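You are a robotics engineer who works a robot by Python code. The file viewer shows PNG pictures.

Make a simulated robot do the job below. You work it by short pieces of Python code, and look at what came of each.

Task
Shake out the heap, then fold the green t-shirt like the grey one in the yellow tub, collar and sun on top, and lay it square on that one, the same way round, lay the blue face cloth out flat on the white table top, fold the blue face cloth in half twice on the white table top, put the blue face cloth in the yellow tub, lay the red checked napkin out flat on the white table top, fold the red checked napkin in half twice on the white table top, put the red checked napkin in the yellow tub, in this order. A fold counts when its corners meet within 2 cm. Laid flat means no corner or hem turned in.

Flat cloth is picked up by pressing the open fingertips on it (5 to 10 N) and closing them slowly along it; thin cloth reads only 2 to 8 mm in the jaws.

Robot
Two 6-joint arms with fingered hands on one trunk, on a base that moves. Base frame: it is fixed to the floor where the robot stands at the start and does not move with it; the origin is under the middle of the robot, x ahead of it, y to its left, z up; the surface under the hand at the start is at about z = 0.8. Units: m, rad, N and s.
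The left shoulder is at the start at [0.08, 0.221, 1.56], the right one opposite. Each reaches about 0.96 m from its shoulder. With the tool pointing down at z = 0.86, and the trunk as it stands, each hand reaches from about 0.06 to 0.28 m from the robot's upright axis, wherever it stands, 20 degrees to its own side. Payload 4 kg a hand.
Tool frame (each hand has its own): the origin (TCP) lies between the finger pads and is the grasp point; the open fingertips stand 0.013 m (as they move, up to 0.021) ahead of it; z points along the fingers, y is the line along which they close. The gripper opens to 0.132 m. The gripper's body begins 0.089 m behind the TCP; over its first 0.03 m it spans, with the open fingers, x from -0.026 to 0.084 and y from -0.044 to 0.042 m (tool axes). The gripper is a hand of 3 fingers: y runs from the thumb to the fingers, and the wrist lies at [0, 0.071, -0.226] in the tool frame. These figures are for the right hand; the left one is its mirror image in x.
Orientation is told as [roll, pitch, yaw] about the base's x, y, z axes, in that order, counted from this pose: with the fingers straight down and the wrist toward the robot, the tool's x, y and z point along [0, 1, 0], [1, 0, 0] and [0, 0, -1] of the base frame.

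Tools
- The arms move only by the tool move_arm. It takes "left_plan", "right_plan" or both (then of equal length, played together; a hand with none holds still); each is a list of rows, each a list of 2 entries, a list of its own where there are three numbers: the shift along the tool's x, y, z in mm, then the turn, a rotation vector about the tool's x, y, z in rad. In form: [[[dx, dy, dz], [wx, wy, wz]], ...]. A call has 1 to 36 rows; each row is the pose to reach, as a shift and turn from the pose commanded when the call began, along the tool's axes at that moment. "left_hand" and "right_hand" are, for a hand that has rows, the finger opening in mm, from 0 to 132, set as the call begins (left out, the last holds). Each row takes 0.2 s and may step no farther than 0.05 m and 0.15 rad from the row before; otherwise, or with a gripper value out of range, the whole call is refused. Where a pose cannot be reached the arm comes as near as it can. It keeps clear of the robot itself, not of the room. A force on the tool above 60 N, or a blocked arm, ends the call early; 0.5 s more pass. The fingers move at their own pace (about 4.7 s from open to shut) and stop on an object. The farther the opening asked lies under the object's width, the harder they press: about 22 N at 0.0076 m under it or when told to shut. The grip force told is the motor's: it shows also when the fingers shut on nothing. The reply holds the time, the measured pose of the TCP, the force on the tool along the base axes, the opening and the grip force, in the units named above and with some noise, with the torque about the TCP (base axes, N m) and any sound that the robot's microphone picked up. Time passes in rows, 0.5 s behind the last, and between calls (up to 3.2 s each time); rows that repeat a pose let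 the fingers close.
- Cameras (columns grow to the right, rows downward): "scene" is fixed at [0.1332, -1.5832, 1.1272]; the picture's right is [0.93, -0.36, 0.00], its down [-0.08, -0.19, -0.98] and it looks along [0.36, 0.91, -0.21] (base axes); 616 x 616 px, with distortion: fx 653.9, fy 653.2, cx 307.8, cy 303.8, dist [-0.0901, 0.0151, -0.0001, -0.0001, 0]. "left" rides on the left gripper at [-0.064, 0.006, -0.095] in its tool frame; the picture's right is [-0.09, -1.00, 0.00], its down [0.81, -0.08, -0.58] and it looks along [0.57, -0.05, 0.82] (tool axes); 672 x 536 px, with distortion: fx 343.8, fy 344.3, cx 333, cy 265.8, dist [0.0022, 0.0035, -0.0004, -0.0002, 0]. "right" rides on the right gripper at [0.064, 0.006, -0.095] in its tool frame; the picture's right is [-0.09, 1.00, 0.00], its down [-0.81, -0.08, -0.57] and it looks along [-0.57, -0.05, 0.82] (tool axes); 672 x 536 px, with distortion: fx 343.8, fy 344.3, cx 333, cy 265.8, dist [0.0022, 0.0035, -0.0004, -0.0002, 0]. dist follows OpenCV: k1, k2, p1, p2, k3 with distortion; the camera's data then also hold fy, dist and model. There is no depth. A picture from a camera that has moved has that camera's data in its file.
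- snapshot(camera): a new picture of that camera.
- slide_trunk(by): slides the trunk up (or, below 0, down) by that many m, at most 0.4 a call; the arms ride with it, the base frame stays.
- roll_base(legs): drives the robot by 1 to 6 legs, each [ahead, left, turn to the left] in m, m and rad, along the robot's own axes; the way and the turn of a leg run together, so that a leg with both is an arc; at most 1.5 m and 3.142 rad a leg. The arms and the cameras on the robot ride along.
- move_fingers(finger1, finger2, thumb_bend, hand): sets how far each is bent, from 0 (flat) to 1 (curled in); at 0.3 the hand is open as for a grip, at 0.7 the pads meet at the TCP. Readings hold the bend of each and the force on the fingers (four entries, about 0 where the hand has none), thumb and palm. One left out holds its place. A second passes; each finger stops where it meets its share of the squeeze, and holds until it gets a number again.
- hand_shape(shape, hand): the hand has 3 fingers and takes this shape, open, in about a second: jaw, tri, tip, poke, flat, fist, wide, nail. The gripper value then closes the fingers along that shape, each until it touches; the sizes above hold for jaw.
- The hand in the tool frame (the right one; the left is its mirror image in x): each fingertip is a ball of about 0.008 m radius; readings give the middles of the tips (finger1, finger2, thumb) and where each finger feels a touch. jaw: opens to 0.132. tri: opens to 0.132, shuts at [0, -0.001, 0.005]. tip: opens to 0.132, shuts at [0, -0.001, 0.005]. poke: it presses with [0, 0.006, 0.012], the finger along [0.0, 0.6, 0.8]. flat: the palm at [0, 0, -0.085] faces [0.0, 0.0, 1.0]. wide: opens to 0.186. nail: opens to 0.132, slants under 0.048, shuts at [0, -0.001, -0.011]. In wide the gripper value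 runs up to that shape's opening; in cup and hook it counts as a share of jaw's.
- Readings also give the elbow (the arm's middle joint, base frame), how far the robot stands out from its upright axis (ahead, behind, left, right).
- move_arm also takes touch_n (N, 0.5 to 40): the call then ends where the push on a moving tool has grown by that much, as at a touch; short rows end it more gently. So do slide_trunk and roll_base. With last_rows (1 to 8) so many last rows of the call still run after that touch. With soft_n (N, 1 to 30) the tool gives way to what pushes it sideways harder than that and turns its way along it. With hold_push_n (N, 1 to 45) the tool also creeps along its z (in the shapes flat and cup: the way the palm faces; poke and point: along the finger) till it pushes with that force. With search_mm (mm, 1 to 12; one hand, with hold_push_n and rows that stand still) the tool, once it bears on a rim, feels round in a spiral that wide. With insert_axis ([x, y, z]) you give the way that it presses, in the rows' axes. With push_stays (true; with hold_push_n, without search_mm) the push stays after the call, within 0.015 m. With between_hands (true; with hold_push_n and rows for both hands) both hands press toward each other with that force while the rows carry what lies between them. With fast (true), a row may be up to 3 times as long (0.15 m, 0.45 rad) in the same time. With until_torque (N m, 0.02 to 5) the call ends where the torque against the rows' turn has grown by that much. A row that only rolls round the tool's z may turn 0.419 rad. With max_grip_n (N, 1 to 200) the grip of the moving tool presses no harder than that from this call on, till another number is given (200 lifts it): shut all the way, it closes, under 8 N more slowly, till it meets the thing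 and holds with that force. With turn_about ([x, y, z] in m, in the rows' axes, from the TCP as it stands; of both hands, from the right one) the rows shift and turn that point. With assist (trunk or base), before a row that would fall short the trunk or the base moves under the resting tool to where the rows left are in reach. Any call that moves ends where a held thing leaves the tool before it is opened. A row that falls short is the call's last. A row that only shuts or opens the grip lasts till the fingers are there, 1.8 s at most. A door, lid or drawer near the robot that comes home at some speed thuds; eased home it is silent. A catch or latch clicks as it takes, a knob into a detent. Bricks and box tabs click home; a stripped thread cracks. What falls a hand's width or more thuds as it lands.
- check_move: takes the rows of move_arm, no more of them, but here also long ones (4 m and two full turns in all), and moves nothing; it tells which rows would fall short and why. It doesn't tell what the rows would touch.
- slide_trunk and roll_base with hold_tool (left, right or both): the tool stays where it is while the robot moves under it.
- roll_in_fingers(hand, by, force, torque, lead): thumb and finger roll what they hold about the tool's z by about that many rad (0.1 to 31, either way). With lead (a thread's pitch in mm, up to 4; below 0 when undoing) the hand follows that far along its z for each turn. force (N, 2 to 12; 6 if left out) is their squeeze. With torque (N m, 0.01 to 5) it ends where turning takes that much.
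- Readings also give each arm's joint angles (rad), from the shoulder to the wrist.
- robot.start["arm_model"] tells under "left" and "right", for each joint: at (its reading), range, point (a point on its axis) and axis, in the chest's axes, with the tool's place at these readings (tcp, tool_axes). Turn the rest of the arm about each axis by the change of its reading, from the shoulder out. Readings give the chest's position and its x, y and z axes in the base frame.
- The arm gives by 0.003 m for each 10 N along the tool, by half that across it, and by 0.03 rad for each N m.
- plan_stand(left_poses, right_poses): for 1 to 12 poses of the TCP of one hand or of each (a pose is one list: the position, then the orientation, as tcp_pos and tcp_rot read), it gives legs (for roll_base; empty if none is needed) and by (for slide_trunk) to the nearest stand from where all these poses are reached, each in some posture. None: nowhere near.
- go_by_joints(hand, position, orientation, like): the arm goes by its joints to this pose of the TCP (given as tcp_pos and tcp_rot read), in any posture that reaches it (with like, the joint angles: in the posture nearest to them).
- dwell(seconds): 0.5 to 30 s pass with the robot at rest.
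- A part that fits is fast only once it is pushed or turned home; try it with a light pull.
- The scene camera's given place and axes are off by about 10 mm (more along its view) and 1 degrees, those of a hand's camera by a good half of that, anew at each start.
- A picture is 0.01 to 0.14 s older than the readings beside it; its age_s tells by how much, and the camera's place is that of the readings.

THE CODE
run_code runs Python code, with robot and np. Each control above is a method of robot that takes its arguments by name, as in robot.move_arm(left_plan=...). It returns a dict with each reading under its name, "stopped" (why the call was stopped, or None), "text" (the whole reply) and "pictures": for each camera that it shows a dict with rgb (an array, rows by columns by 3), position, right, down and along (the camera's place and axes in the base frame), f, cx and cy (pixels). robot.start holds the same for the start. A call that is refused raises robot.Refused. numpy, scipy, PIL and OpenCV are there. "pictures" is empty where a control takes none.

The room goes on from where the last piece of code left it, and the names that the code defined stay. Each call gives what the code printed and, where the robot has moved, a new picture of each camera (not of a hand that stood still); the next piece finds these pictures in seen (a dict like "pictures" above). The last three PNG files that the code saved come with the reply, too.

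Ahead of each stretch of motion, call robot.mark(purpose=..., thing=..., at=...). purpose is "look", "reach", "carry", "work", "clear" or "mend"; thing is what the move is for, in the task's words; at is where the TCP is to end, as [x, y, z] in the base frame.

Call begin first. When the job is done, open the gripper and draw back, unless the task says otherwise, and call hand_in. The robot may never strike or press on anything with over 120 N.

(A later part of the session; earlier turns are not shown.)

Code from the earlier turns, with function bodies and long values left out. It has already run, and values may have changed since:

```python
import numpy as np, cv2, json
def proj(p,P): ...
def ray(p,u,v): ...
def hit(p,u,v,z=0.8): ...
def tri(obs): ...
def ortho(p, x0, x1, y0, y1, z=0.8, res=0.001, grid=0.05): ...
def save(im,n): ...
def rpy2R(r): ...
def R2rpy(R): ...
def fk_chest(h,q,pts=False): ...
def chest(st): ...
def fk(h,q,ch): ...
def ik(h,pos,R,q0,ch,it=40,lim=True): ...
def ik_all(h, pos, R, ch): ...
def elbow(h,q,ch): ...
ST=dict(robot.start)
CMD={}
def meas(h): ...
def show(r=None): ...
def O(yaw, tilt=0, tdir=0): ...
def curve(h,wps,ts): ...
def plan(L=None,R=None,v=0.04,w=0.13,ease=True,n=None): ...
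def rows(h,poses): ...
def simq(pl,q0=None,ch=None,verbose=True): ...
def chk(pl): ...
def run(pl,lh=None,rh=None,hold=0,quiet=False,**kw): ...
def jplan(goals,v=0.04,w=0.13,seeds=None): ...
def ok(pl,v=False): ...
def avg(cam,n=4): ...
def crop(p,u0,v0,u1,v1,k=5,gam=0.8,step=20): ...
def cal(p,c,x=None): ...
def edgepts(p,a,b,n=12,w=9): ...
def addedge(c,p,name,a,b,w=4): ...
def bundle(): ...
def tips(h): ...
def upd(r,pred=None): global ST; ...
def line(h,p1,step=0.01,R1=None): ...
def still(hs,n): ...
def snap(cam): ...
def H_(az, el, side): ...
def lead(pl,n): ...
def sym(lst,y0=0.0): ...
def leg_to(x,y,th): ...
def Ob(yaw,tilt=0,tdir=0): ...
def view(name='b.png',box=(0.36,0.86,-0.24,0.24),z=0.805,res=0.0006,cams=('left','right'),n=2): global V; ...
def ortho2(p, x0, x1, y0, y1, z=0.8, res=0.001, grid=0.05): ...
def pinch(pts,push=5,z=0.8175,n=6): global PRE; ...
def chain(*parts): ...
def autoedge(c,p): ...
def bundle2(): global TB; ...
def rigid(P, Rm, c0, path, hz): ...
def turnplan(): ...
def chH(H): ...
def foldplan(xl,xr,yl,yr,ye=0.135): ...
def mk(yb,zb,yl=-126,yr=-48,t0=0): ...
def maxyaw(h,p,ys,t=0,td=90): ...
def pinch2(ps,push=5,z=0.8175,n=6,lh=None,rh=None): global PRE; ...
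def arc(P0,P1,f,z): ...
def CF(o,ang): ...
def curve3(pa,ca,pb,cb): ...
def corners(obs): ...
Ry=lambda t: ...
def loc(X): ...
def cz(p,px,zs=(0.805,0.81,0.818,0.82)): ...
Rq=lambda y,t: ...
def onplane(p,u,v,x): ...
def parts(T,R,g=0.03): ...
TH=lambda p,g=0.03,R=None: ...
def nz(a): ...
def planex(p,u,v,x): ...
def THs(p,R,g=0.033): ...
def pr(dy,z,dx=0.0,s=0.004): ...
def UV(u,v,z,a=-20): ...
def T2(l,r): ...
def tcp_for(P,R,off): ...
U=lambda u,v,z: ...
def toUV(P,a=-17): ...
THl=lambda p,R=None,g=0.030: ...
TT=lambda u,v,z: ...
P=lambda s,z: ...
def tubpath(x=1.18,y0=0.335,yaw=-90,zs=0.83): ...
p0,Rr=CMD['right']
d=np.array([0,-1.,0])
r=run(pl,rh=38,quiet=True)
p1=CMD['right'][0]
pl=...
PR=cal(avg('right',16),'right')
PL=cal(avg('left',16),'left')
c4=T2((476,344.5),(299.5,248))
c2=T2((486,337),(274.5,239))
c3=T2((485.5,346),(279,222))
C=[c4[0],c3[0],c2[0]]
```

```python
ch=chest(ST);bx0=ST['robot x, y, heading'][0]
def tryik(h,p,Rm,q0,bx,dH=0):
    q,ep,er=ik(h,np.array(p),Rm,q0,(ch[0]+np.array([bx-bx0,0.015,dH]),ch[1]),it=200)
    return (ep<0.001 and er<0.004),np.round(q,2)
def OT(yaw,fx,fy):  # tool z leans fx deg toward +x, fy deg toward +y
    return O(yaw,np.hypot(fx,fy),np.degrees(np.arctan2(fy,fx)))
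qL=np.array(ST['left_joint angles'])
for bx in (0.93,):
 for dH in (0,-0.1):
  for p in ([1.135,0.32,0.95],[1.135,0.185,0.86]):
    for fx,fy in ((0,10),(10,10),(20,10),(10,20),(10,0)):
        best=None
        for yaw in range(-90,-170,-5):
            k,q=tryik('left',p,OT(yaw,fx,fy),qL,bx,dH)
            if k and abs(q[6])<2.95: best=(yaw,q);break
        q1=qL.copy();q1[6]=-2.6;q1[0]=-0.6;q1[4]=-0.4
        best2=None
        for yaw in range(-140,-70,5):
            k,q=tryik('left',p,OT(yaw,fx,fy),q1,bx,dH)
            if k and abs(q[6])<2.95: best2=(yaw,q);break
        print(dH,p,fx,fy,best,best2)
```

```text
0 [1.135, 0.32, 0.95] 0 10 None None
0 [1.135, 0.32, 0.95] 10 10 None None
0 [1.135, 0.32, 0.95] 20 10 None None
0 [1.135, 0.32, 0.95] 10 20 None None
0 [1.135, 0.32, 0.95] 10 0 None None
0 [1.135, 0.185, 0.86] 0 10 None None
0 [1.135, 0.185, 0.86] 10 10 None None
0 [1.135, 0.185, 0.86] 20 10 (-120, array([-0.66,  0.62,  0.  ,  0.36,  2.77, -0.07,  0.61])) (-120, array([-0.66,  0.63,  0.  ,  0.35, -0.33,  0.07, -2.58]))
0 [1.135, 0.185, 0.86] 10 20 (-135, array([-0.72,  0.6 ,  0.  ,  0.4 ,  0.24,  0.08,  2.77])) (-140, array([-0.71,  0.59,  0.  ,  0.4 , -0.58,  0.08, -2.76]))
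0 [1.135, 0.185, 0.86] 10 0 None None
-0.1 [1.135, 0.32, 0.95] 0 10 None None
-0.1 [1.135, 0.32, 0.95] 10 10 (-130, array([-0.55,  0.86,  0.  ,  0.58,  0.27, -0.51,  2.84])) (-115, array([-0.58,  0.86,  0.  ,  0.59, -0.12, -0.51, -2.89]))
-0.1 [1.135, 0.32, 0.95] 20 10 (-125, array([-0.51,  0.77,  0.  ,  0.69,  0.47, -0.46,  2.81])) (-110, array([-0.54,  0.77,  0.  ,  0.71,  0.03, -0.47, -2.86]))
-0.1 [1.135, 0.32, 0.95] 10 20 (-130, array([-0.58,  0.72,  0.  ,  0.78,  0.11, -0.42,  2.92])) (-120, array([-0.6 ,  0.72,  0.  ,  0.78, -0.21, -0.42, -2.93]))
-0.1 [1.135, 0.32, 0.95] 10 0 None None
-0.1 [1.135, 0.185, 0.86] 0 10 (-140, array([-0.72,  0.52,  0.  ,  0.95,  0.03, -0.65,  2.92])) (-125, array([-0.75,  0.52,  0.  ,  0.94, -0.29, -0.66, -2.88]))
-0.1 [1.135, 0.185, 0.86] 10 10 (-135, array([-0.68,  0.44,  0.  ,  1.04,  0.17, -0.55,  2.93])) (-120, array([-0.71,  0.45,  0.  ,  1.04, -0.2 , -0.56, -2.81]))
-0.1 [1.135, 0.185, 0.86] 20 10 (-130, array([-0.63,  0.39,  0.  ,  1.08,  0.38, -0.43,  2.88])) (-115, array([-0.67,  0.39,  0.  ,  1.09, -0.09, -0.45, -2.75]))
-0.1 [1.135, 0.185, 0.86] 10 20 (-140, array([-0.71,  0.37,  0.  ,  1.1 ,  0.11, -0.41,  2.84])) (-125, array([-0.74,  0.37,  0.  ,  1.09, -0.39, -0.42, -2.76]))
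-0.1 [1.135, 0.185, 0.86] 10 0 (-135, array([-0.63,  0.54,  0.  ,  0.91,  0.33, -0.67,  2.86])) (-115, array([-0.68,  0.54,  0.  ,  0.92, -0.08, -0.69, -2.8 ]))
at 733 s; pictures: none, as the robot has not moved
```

```python
save(crop(PL,370,340,510,445,8,0.6),'b.png');save(crop(PR,400,0,660,260,4,0.7),'a.png')
for n_,l,r_ in [('near2',(401,387),(492,186)),('near3',(408,398),(506,140)),('near4',(414,411),(517,83)),('row2_1',(415,364),(430,222)),('row2_2',(418,378),(447,179)),('row2_3',(422,390),(455,138)),('row2_4',(431,403),(457,81)),('row3_3',(441,387),(406,133)),('row3_4',(448,399),(400,76))]: print(n_,T2(l,r_))
```

```text
near2 (array([1.1642, 0.1685, 0.8513]), np.float64(0.2))
near3 (array([1.1908, 0.1703, 0.8539]), np.float64(2.6))
near4 (array([1.2183, 0.1729, 0.8583]), np.float64(1.0))
row2_1 (array([1.1355, 0.1982, 0.8408]), np.float64(0.5))
row2_2 (array([1.1654, 0.1939, 0.8428]), np.float64(2.2))
row2_3 (array([1.1901, 0.194 , 0.8462]), np.float64(0.6))
row2_4 (array([1.2187, 0.2   , 0.8516]), np.float64(0.3))
row3_3 (array([1.1931, 0.2215, 0.8463]), np.float64(1.0))
row3_4 (array([1.221 , 0.2268, 0.8494]), np.float64(1.9))
at 733 s; pictures: b.png, a.png
```

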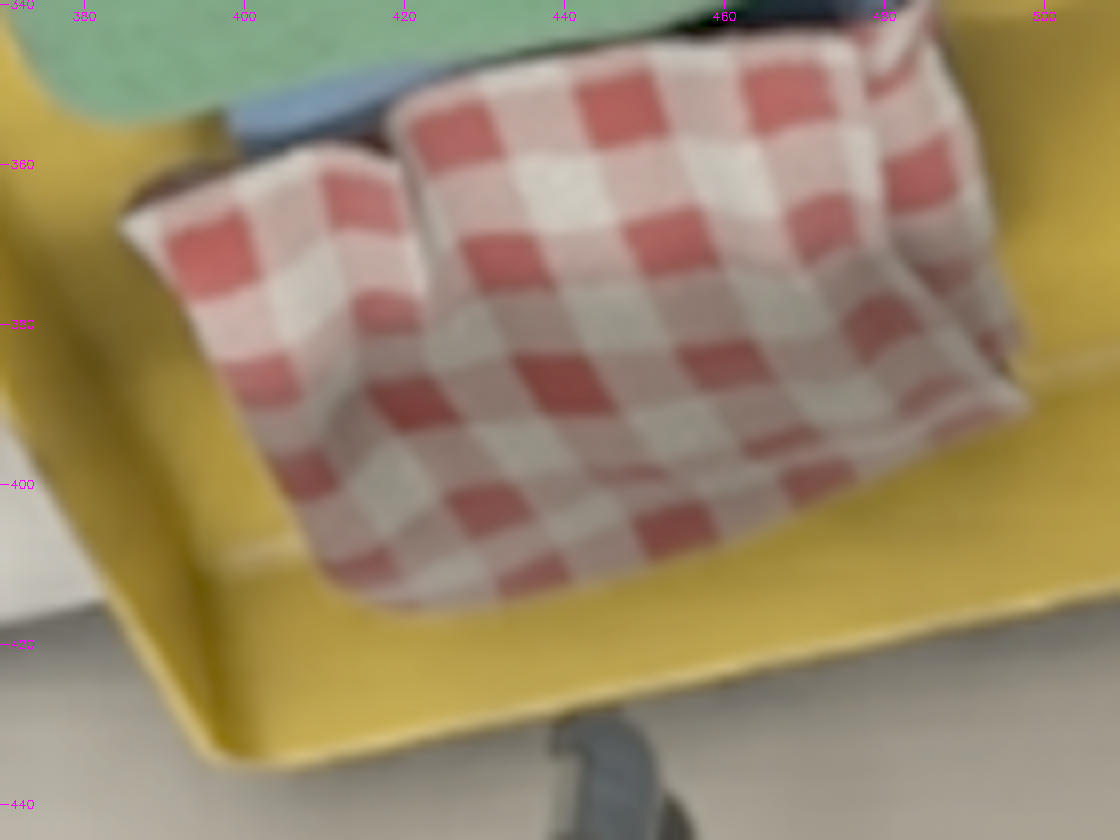

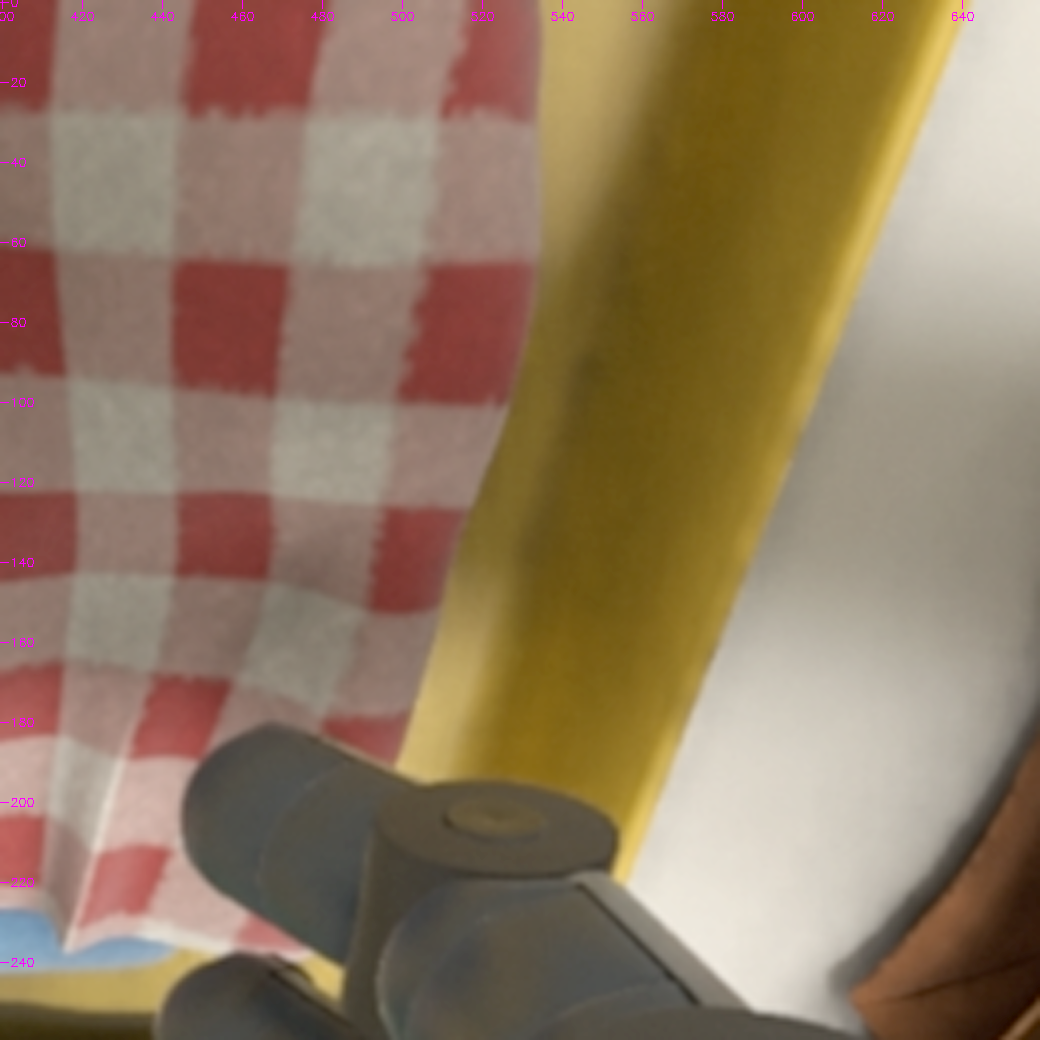

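```python
print([hit(PR,*p,0.853).round(3) for p in [(594,120),(634,0),(553,215)]])
qR=np.array(ST['right_joint angles'])
path=[(0.26,1.01,4),(0.315,0.96,10),(0.27,0.925,12),(0.22,0.895,10),(0.185,0.858,6)]
for bx in (0.88,0.91,0.935):
 for dH in (-0.1,-0.15):
    o=[]
    for y,z,fy in path+[(0.178,0.85,1)]:
        k,q=tryik('right',[1.207,y,z],OT(-76,8,fy),qR,bx,dH);o.append((int(k),q[6]))
    o2=[]
    for y,z,fy in path:
        b=None
        for yaw in range(-100,-160,-3):
            k,q=tryik('left',[1.133,y,z],OT(yaw,20,fy*0.5),qL,bx,dH)
            if k and abs(q[6])<2.95: b=(yaw,q[3]);break
        o2.append(b)
    print(bx,dH,[(a,float(b)) for a,b in o],[(b[0],float(b[1])) if b else None for b in o2])
```

```text
[array([1.2  , 0.126, 0.853]), array([1.249, 0.13 , 0.853]), array([1.146, 0.128, 0.853])]
0.88 -0.1 [(1, 2.68), (1, 2.62), (1, 2.58), (1, 2.56), (1, 2.55), (1, 2.59)] [(-133, 0.96), None, (-127, 0.63), (-130, 0.82), (-130, 0.82)]
0.88 -0.15 [(1, 2.7), (1, 2.66), (1, 2.62), (1, 2.6), (1, 2.59), (1, 2.62)] [(-136, 1.07), (-127, 0.62), (-130, 0.86), (-133, 1.02), (-133, 1.03)]
0.91 -0.1 [(1, 2.74), (1, 2.69), (1, 2.66), (1, 2.64), (1, 2.64), (1, 2.67)] [(-133, 1.06), (-124, 0.56), (-127, 0.8), (-130, 0.95), (-130, 0.94)]
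0.91 -0.15 [(1, 2.75), (1, 2.71), (1, 2.69), (1, 2.68), (1, 2.67), (1, 2.7)] [(-136, 1.17), (-127, 0.79), (-130, 0.98), (-133, 1.12), (-133, 1.13)]
0.935 -0.1 [(1, 2.78), (1, 2.74), (1, 2.72), (1, 2.72), (1, 2.72), (1, 2.74)] [(-133, 1.14), (-124, 0.71), (-127, 0.9), (-127, 1.04), (-127, 1.03)]
0.935 -0.15 [(1, 2.8), (1, 2.76), (1, 2.74), (1, 2.74), (1, 2.74), (1, 2.76)] [(-133, 1.24), (-127, 0.89), (-130, 1.06), (-130, 1.2), (-133, 1.2)]
at 733 s; pictures: none, as the robot has not moved
```

```python
T=np.array([1.205,0.175,0.850]);Rs=OT(-86,5,-5)
robot.mark(purpose='mend',thing='red checked napkin',at=list(map(float,T)))
print(parts(T,Rs,0.03))
pl=plan(R=[([1.198,0.19,0.895],OT(-86,4,-3)),([1.205,0.174,0.868],Rs),(T,Rs)],v=0.016)
assert ok(pl,True)
r=run(pl,rh=30,hold=1)
PL=cal(avg('left',8),'left');save(crop(PL,370,330,510,445,8,0.6),'b.png')
```

```text
{'thumb': array([1.204, 0.198, 0.844]), 'f1': array([1.219, 0.153, 0.848]), 'f2': array([1.195, 0.151, 0.846]), 'tknuck': array([1.197, 0.234, 0.893]), 'cam': array([1.28 , 0.184, 0.957]), 'wrist': array([1.19 , 0.124, 1.081])}
right 11 rows err 0.0002 0.000 elbow z 1.20 jump 0.06 qmin [ 0.25  0.3   0.    0.96  0.21 -0.85  2.61] qmax [ 0.3   0.47  0.    1.13  0.29 -0.72  2.68]
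t 736.1 stopped: None base [0.8205, -0.4089, 1.567] H 1.5506
  left [0.7835, 0.22, 1.07] [-1.000e-01  3.000e-01 -1.182e+02] F [0.5, 0.4, 0.6] gap 0.1312 gf 0.1 [0.0, 0.1, 0.0, 0.1, 0.1, 0.0] q [-0.29  0.37  0.    1.55  0.13 -1.23  2.94]
  right [1.2051, 0.1743, 0.8492] [  4.5  -5.6 -86.1] F [-0.6, -1.2, 1.5] gap 0.0293 gf 0.1 [0.0, 0.0, 0.0, 0.1, 0.1, 0.0] q [ 0.31  0.33  0.    0.98  0.23 -0.73  2.61]
at 736 s; pictures: scene, right, b.png
```

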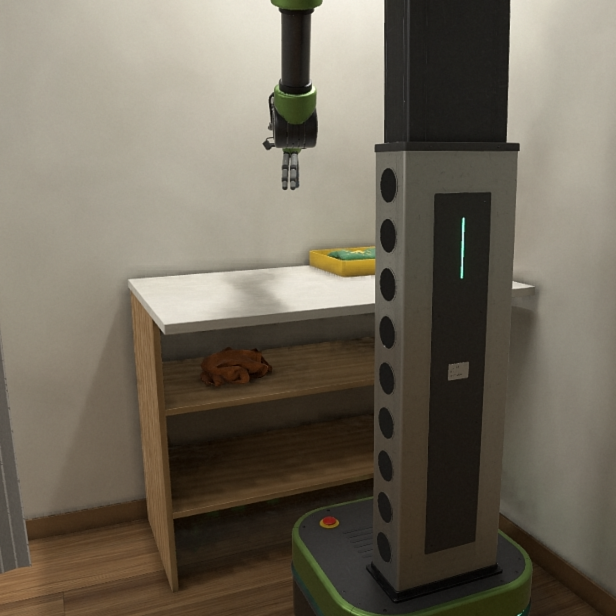

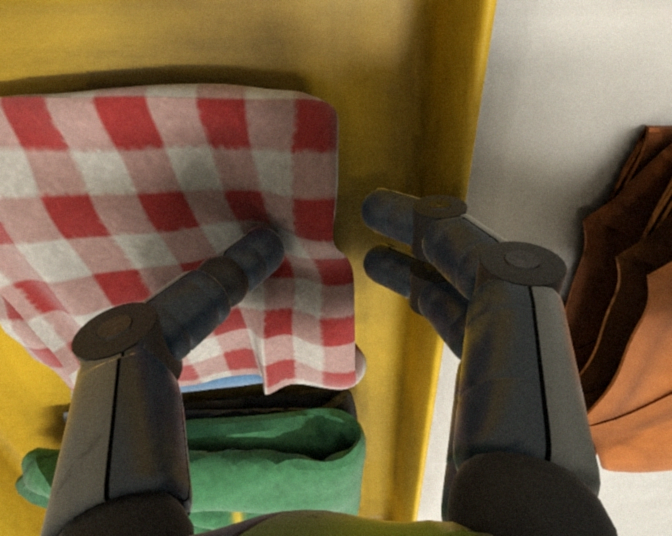

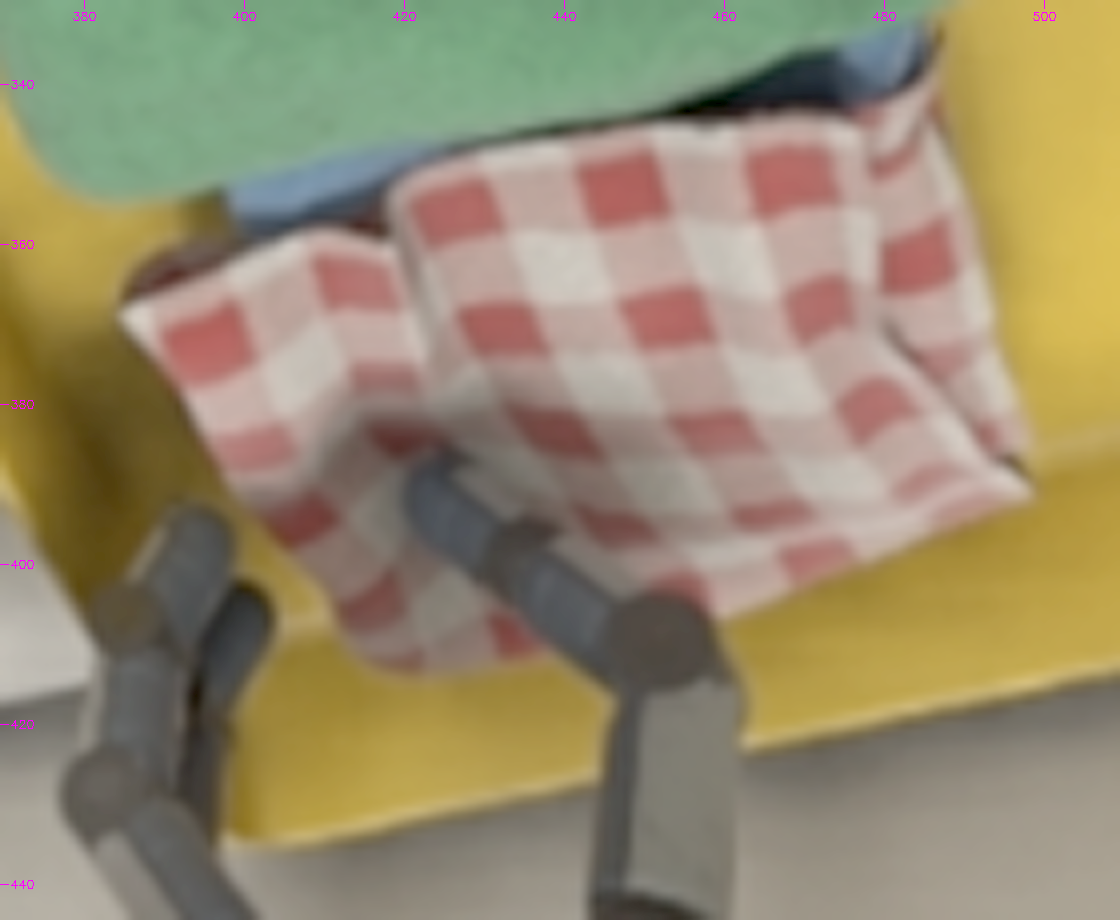

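```python
p0,Rr=CMD['right']
pl={'right':[(p0+np.array([0,dy,0]),Rr) for dy in (0.001,0.003,0.006,0.009,0.011,0.011,0.011,0.011,0.011)]}
r=run(pl,rh=0,quiet=True);print(r['right_fingertips'],r['right_finger_force'])
pl=plan(R=[([1.205,0.19,0.872],OT(-86,5,-2)),([1.205,0.205,0.90],OT(-85,5,2))],v=0.014)
assert ok(pl)
r=run(pl);print(r['right_fingertips'])
PL=cal(avg('left',8),'left');save(crop(PL,380,325,520,455,7,0.6),'b.png')
```

```text
[[0.012, 0.0041, 0.0073], [-0.012, 0.0042, 0.0055], [-0.0001, -0.008, 0.0044]] 22.2
t 740.1 stopped: None base [0.8205, -0.4089, 1.567] H 1.5506
  left [0.7835, 0.2202, 1.0699] [-1.000e-01  2.000e-01 -1.182e+02] F [0.5, 0.4, 0.4] gap 0.1312 gf 0.0 [0.0, 0.0, 0.0, 0.1, 0.0, 0.0] q [-0.29  0.37  0.    1.55  0.13 -1.23  2.94]
  right [1.2046, 0.2052, 0.9] [  5.4   1.4 -84.9] F [-0.1, -1.7, 0.7] gap 0.0 gf 22.0 [0.1, 0.0, 0.0, 0.1, 0.0, 0.0] q [ 0.3   0.29  0.    1.16  0.28 -0.76  2.58]
[[0.012, 0.0041, 0.0073], [-0.012, 0.0042, 0.0055], [-0.0001, -0.008, 0.0044]]
at 740 s; pictures: scene, right, b.png
```

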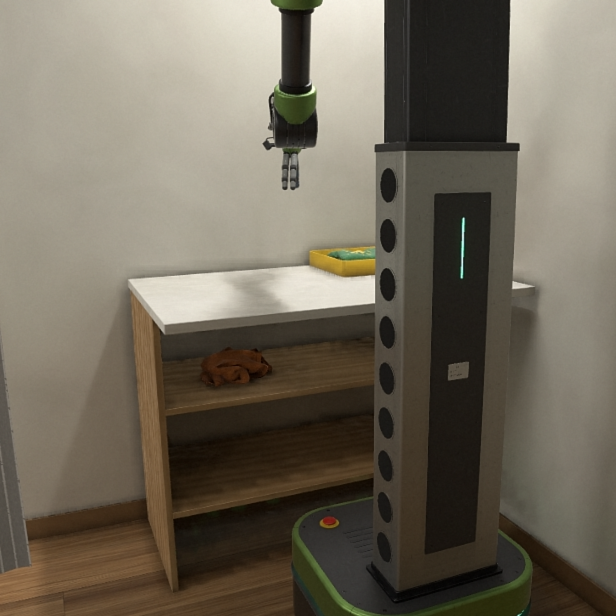

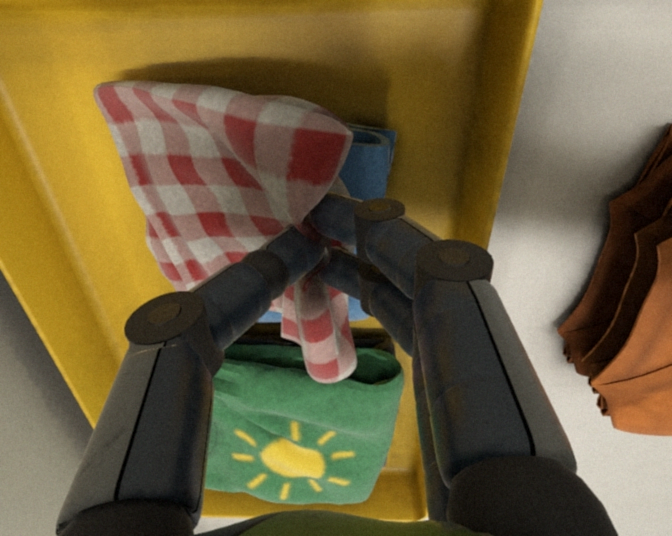

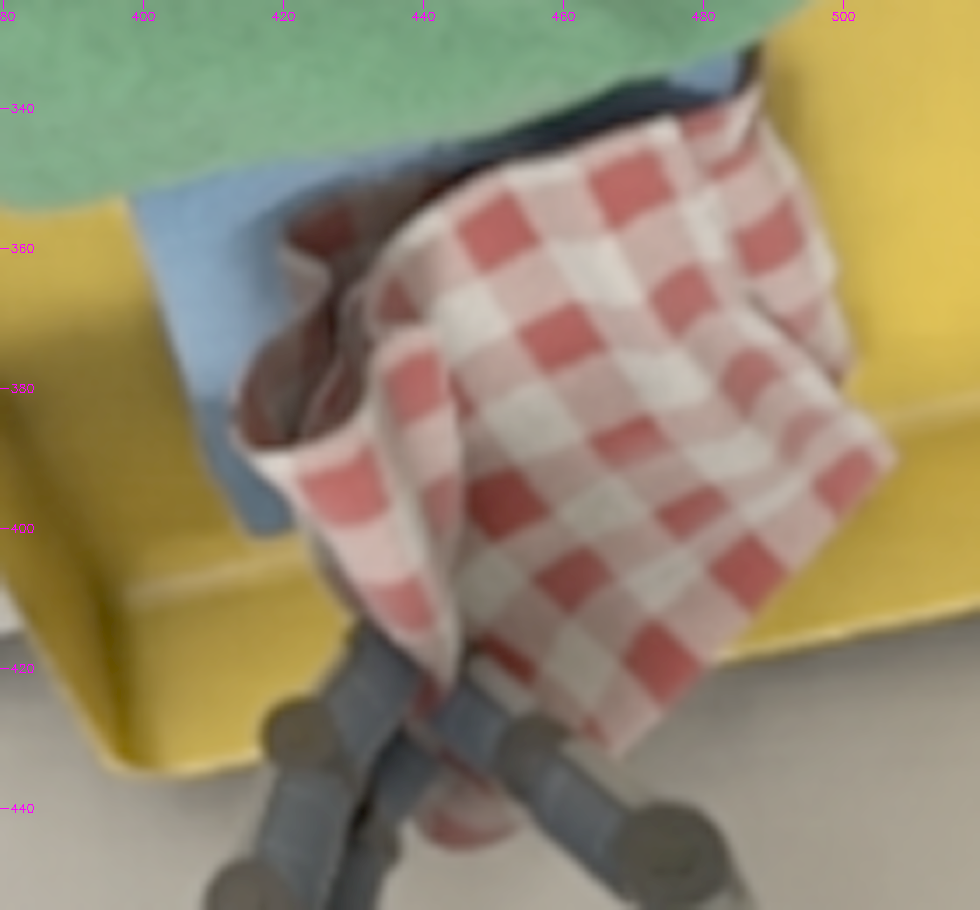

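```python
pl=plan(R=[([1.203,0.235,0.95],OT(-82,5,3)),([1.20,0.245,1.01],OT(-78,5,3))],v=0.02)
assert ok(pl)
r=run(pl,hold=1)
PL=cal(avg('left',8),'left');c=proj(PL,np.array([1.16,0.25,0.95])).astype(int);print(c)
save(crop(PL,c[0]-70,c[1]-75,min(c[0]+70,671),min(c[1]+65,535),7,0.6),'b.png')
```

```text
t 742.5 stopped: None base [0.8205, -0.4089, 1.567] H 1.5506
  left [0.7835, 0.2201, 1.0699] [-1.000e-01  2.000e-01 -1.182e+02] F [0.3, 0.4, 0.3] gap 0.1312 gf 0.0 [0.0, 0.0, 0.0, 0.0, 0.0, 0.0] q [-0.29  0.37  0.    1.55  0.13 -1.23  2.94]
  right [1.2004, 0.2441, 1.0105] [  5.4   2.4 -78. ] F [-0.6, -1.5, 0.6] gap 0.0 gf 21.7 [0.0, 0.0, 0.1, 0.1, 0.1, 0.1] q [ 0.3   0.36  0.    1.37  0.31 -1.05  2.54]
[481 442]
at 744 s; pictures: scene, right, b.png
```

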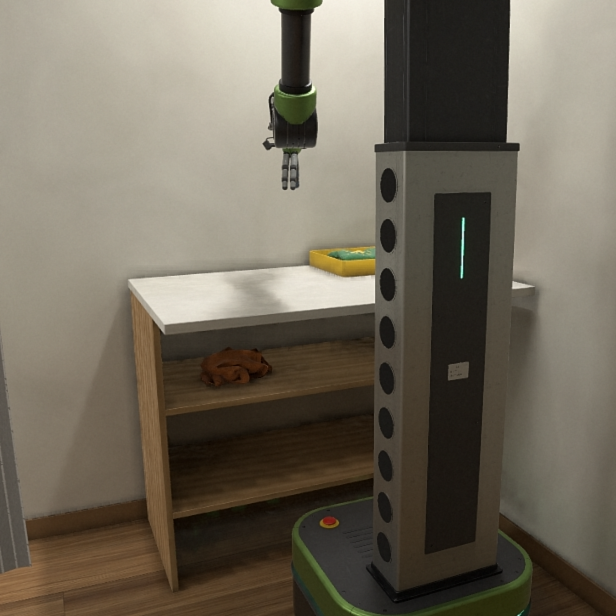

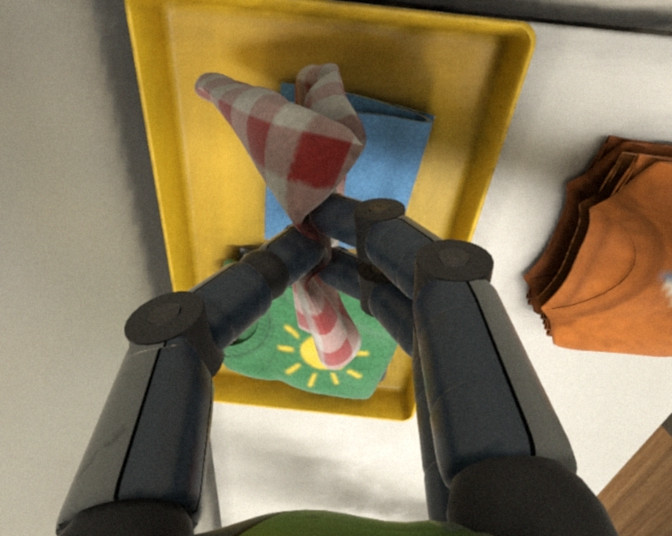

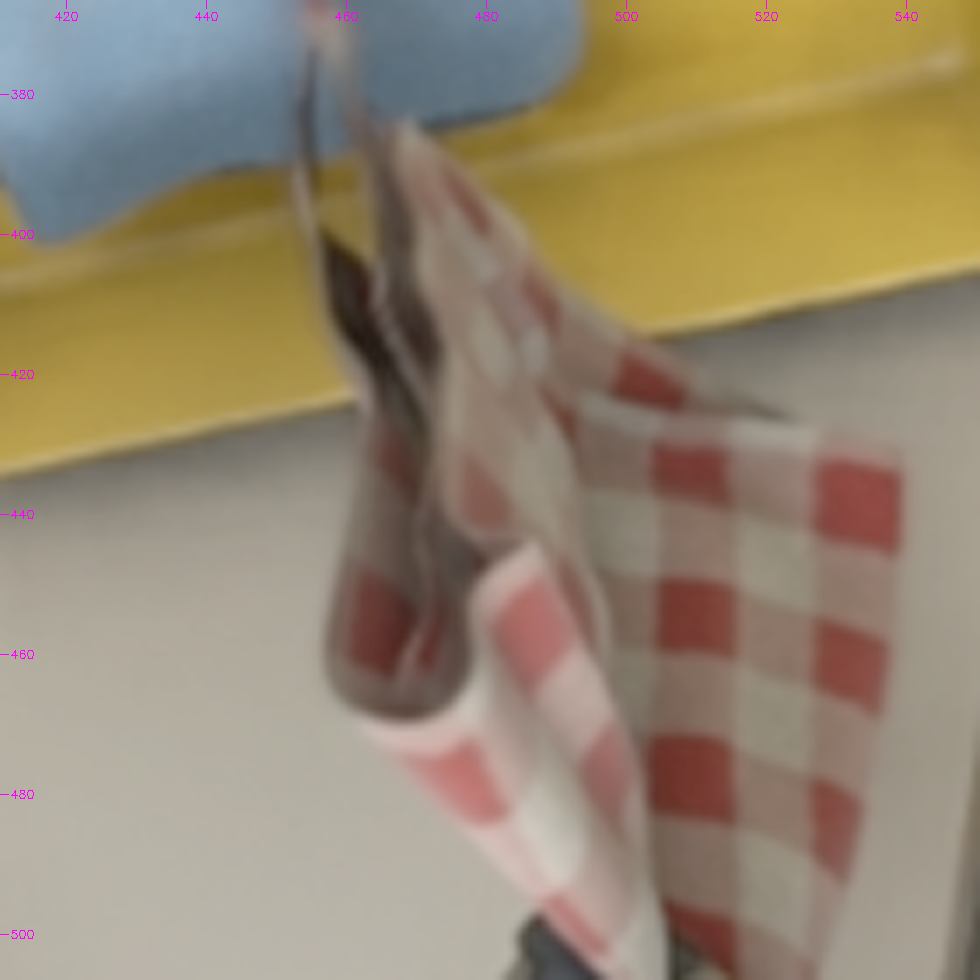

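```python
PL=cal(avg('left',16),'left');PR=cal(avg('right',6),'right')
save(crop(PL,430,345,510,475,9,0.6),'b.png');save(crop(PR,180,50,400,380,3,0.7),'a.png')
print(T2((462,468),(335,380)))
for px in [(455,362),(468,384)]:
    d0=hit(PL,*px,0.9)-np.array(PL['position'])
    for x in (1.11,1.13,1.15): 
        P_=np.array(PL['position'])+d0*(x-PL['position'][0])/d0[0];print(px,P_.round(3),proj(PR,P_).round(0),np.linalg.norm(P_-CMD['right'][0]).round(3))
```

```text
(array([1.1135, 0.226 , 0.9927]), np.float64(8.0))
(455, 362) [1.11  0.25  0.872] [316. 268.] 0.165
(455, 362) [1.13  0.251 0.857] [319. 239.] 0.169
(455, 362) [1.15  0.252 0.842] [322. 211.] 0.176
(468, 384) [1.11  0.256 0.906] [305. 290.] 0.138
(468, 384) [1.13  0.257 0.893] [308. 259.] 0.138
(468, 384) [1.15  0.258 0.88 ] [310. 227.] 0.141
at 744 s; pictures: b.png, a.png
```

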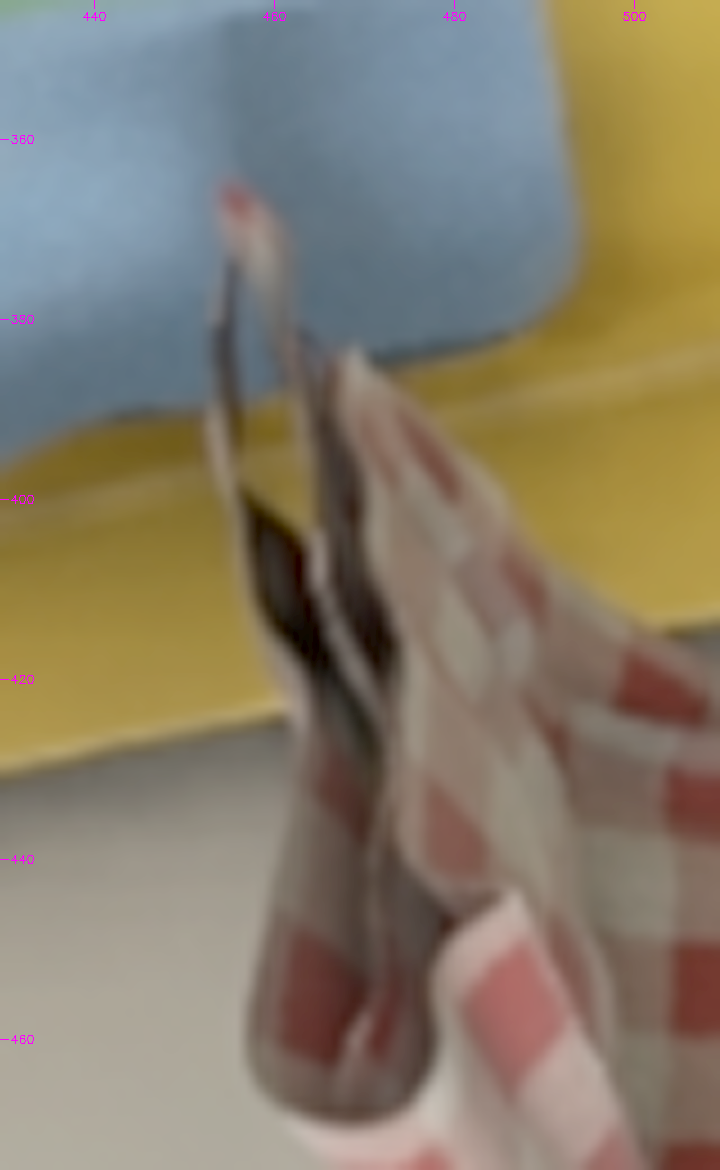

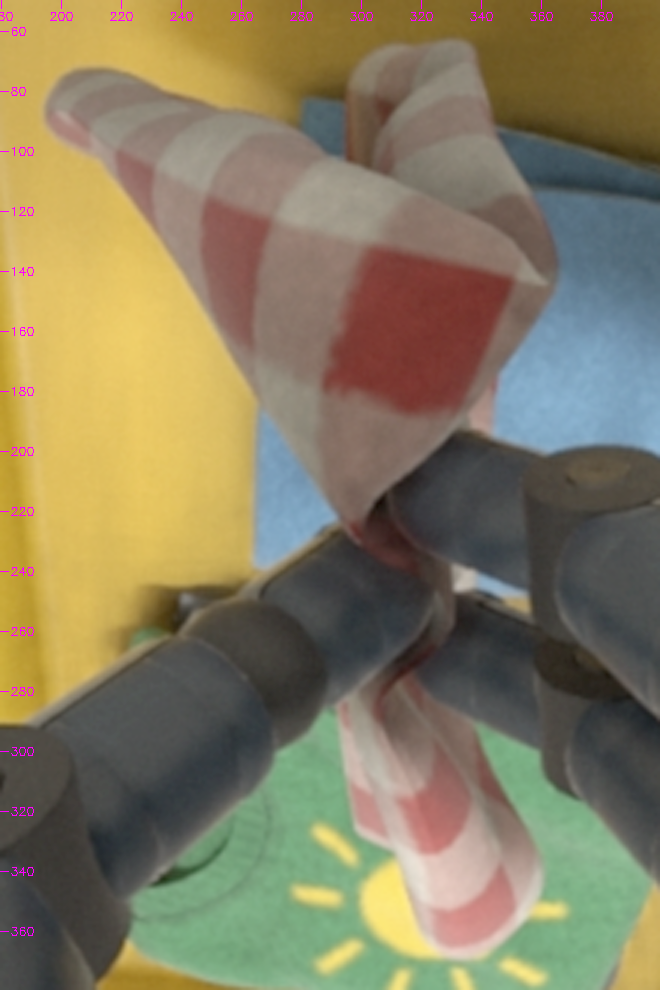

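```python
robot.mark(purpose='carry',thing='red checked napkin',at=[1.203,0.18,0.86])
W=[([1.198,0.305,0.985],OT(-83,5,9)),([1.197,0.318,0.95],OT(-85,5,13)),([1.198,0.295,0.932],OT(-86,5,15)),([1.20,0.255,0.915],OT(-86,5,15))]
pl=plan(R=W,v=0.016,w=0.08)
assert ok(pl,True)
print(parts(np.array(W[1][0]),W[1][1],0.0))
r=run(pl)
PL=cal(avg('left',12),'left');c=proj(PL,np.array([1.16,0.29,0.86])).astype(int);print(c)
save(crop(PL,c[0]-70,c[1]-60,min(c[0]+70,671),min(c[1]+70,535),7,0.6),'b.png')
```

```text
right 13 rows err 0.0001 0.000 elbow z 1.21 jump 0.09 qmin [ 0.25  0.31  0.    0.9   0.3  -1.03  2.44] qmax [ 0.29  0.51  0.    1.33  0.47 -0.5   2.59]
{'thumb': array([1.196, 0.328, 0.948]), 'f1': array([1.21 , 0.312, 0.945]), 'f2': array([1.186, 0.31 , 0.942]), 'tknuck': array([1.189, 0.351, 1.006]), 'cam': array([1.272, 0.296, 1.055]), 'wrist': array([1.184, 0.198, 1.154])}
t 746.8 stopped: None base [0.8205, -0.4089, 1.567] H 1.5506
  left [0.7834, 0.22, 1.07] [-1.000e-01  2.000e-01 -1.182e+02] F [0.4, 0.4, 0.5] gap 0.1312 gf 0.0 [0.1, 0.0, 0.0, 0.0, 0.0, 0.0] q [-0.29  0.37  0.    1.54  0.13 -1.23  2.94]
  right [1.2001, 0.2547, 0.9144] [  6.2  14.2 -85.1] F [-0.4, -1.1, 0.9] gap 0.0 gf 22.1 [0.1, 0.0, 0.0, 0.0, 0.0, 0.0] q [ 0.3   0.3   0.    1.12  0.46 -0.54  2.44]
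[488 370]
at 747 s; pictures: scene, right, b.png
```

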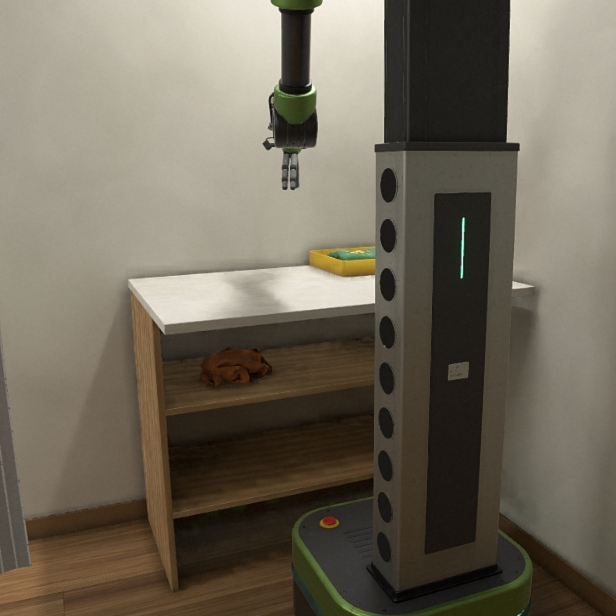

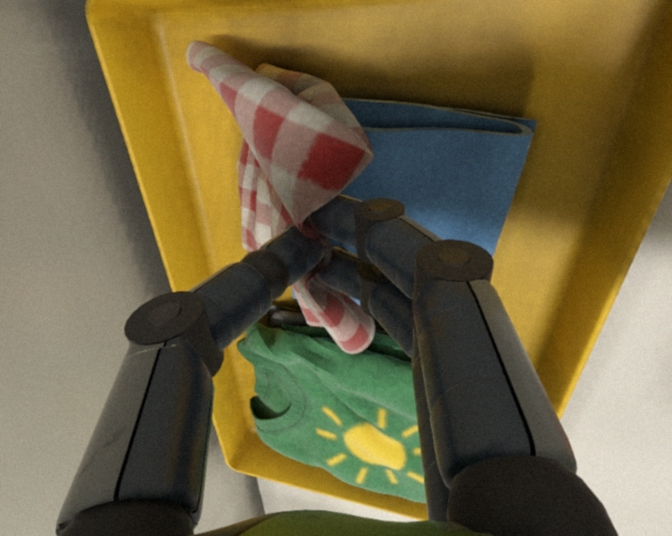

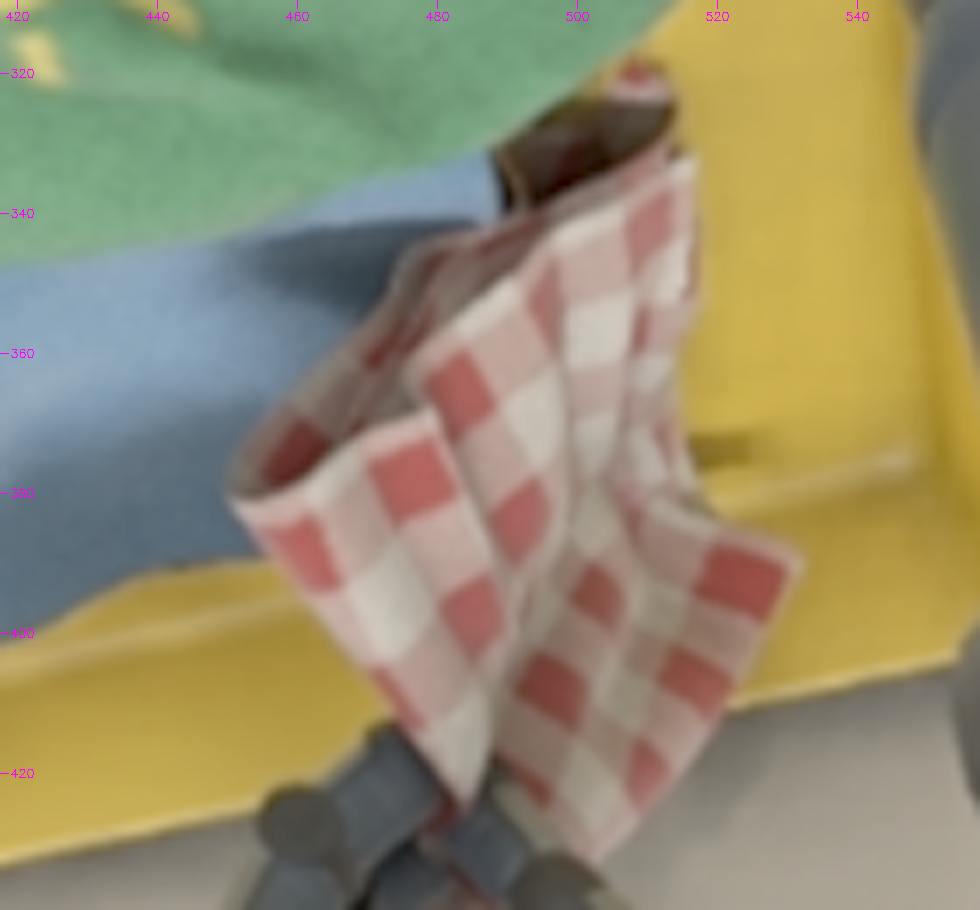

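```python
W=[([1.202,0.235,0.908],OT(-86,5,14)),([1.203,0.212,0.896],OT(-86,5,13))]
pl=plan(R=W,v=0.012,w=0.08)
assert ok(pl,True)
r=run(pl)
PL=cal(avg('left',12),'left');c=proj(PL,np.array([1.16,0.27,0.85])).astype(int);print(c)
save(crop(PL,c[0]-70,c[1]-60,min(c[0]+70,671),min(c[1]+70,535),7,0.6),'b.png')
```

```text
right 6 rows err 0.0001 0.000 elbow z 1.19 jump 0.02 qmin [ 0.3   0.22  0.    1.11  0.46 -0.56  2.42] qmax [ 0.32  0.31  0.    1.19  0.47 -0.53  2.44]
t 748.7 stopped: None base [0.8205, -0.4089, 1.567] H 1.5506
  left [0.7835, 0.2201, 1.07] [-1.000e-01  2.000e-01 -1.182e+02] F [0.5, 0.4, 0.5] gap 0.1312 gf 0.0 [0.1, 0.1, 0.0, 0.0, 0.0, 0.1] q [-0.29  0.38  0.    1.54  0.13 -1.23  2.94]
  right [1.2027, 0.2121, 0.8961] [  6.2  12.9 -85.2] F [0.6, -0.8, 1.3] gap 0.0 gf 22.1 [0.0, 0.0, 0.0, 0.1, 0.0, 0.1] q [ 0.33  0.2   0.    1.21  0.48 -0.56  2.41]
[471 367]
at 749 s; pictures: scene, right, b.png
```

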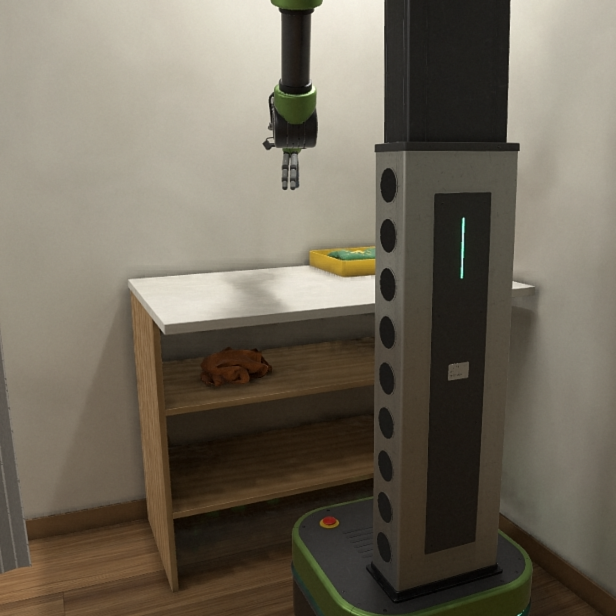

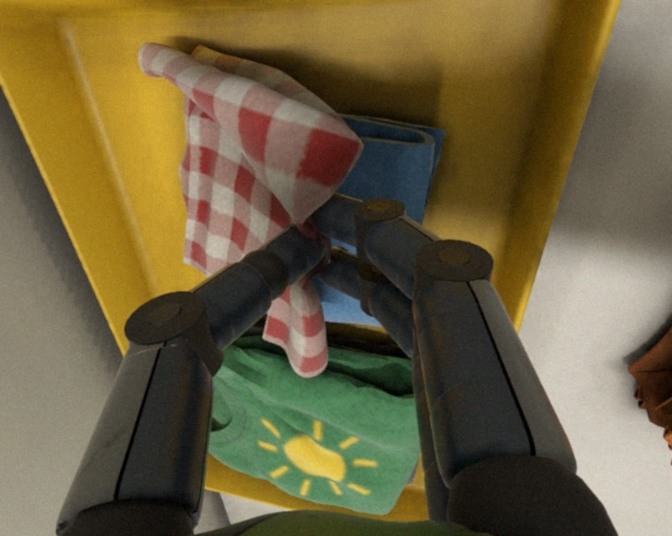

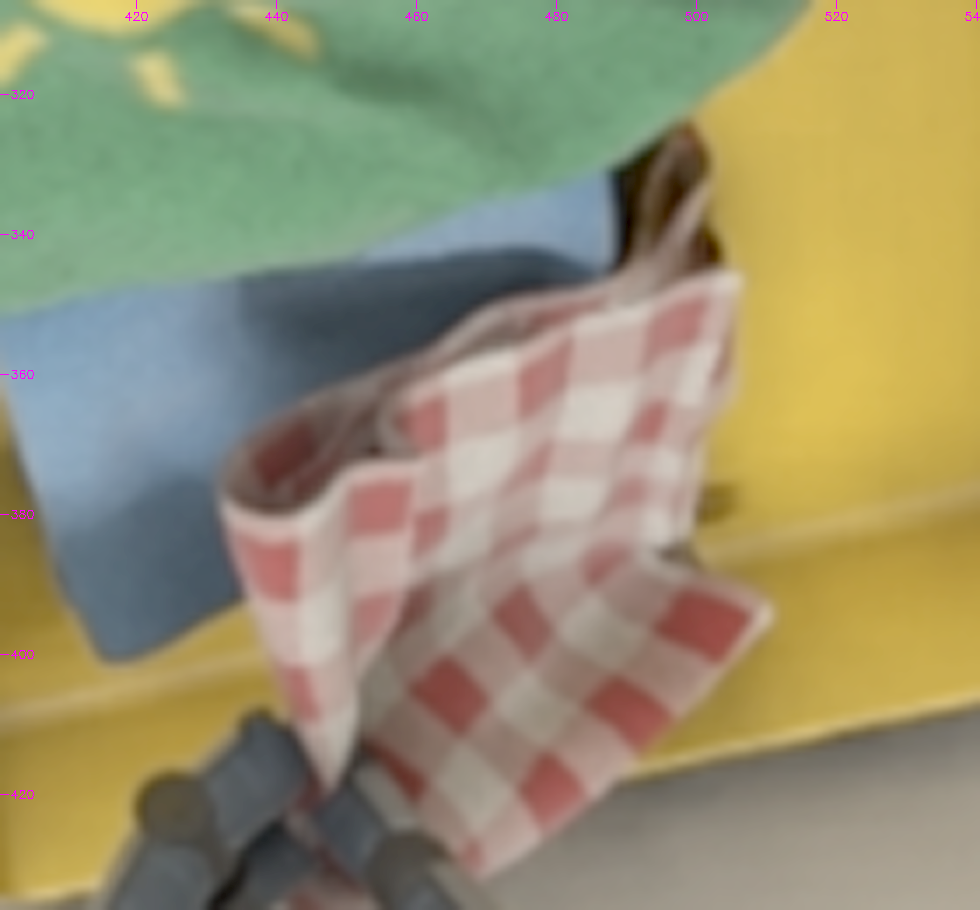

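```python
W=[([1.203,0.188,0.887],OT(-86,5,11)),([1.203,0.172,0.874],OT(-86,5,8)),([1.203,0.17,0.862],OT(-86,5,6))]
pl=plan(R=W,v=0.011,w=0.08)
assert ok(pl,True)
r=run(pl)
PL=cal(avg('left',12),'left');c=proj(PL,np.array([1.16,0.245,0.85])).astype(int);print(c)
save(crop(PL,c[0]-70,c[1]-60,min(c[0]+70,671),min(c[1]+70,535),7,0.6),'b.png')
```

```text
right 7 rows err 0.0001 0.000 elbow z 1.19 jump 0.04 qmin [ 0.32  0.17  0.    1.16  0.39 -0.62  2.42] qmax [ 0.34  0.21  0.    1.23  0.47 -0.56  2.47]
t 750.6 stopped: None base [0.8205, -0.4089, 1.567] H 1.5506
  left [0.7835, 0.2202, 1.0699] [-1.000e-01  2.000e-01 -1.182e+02] F [0.5, 0.3, 0.3] gap 0.1312 gf 0.1 [0.1, 0.0, 0.1, 0.0, 0.0, 0.1] q [-0.29  0.38  0.    1.54  0.13 -1.23  2.94]
  right [1.2035, 0.1698, 0.8626] [  5.2   5.4 -85.8] F [-0.3, -1.1, 1.1] gap 0.0 gf 21.8 [0.0, 0.0, 0.0, 0.0, 0.1, 0.0] q [ 0.34  0.18  0.    1.18  0.39 -0.63  2.47]
[453 372]
at 751 s; pictures: scene, right, b.png
```

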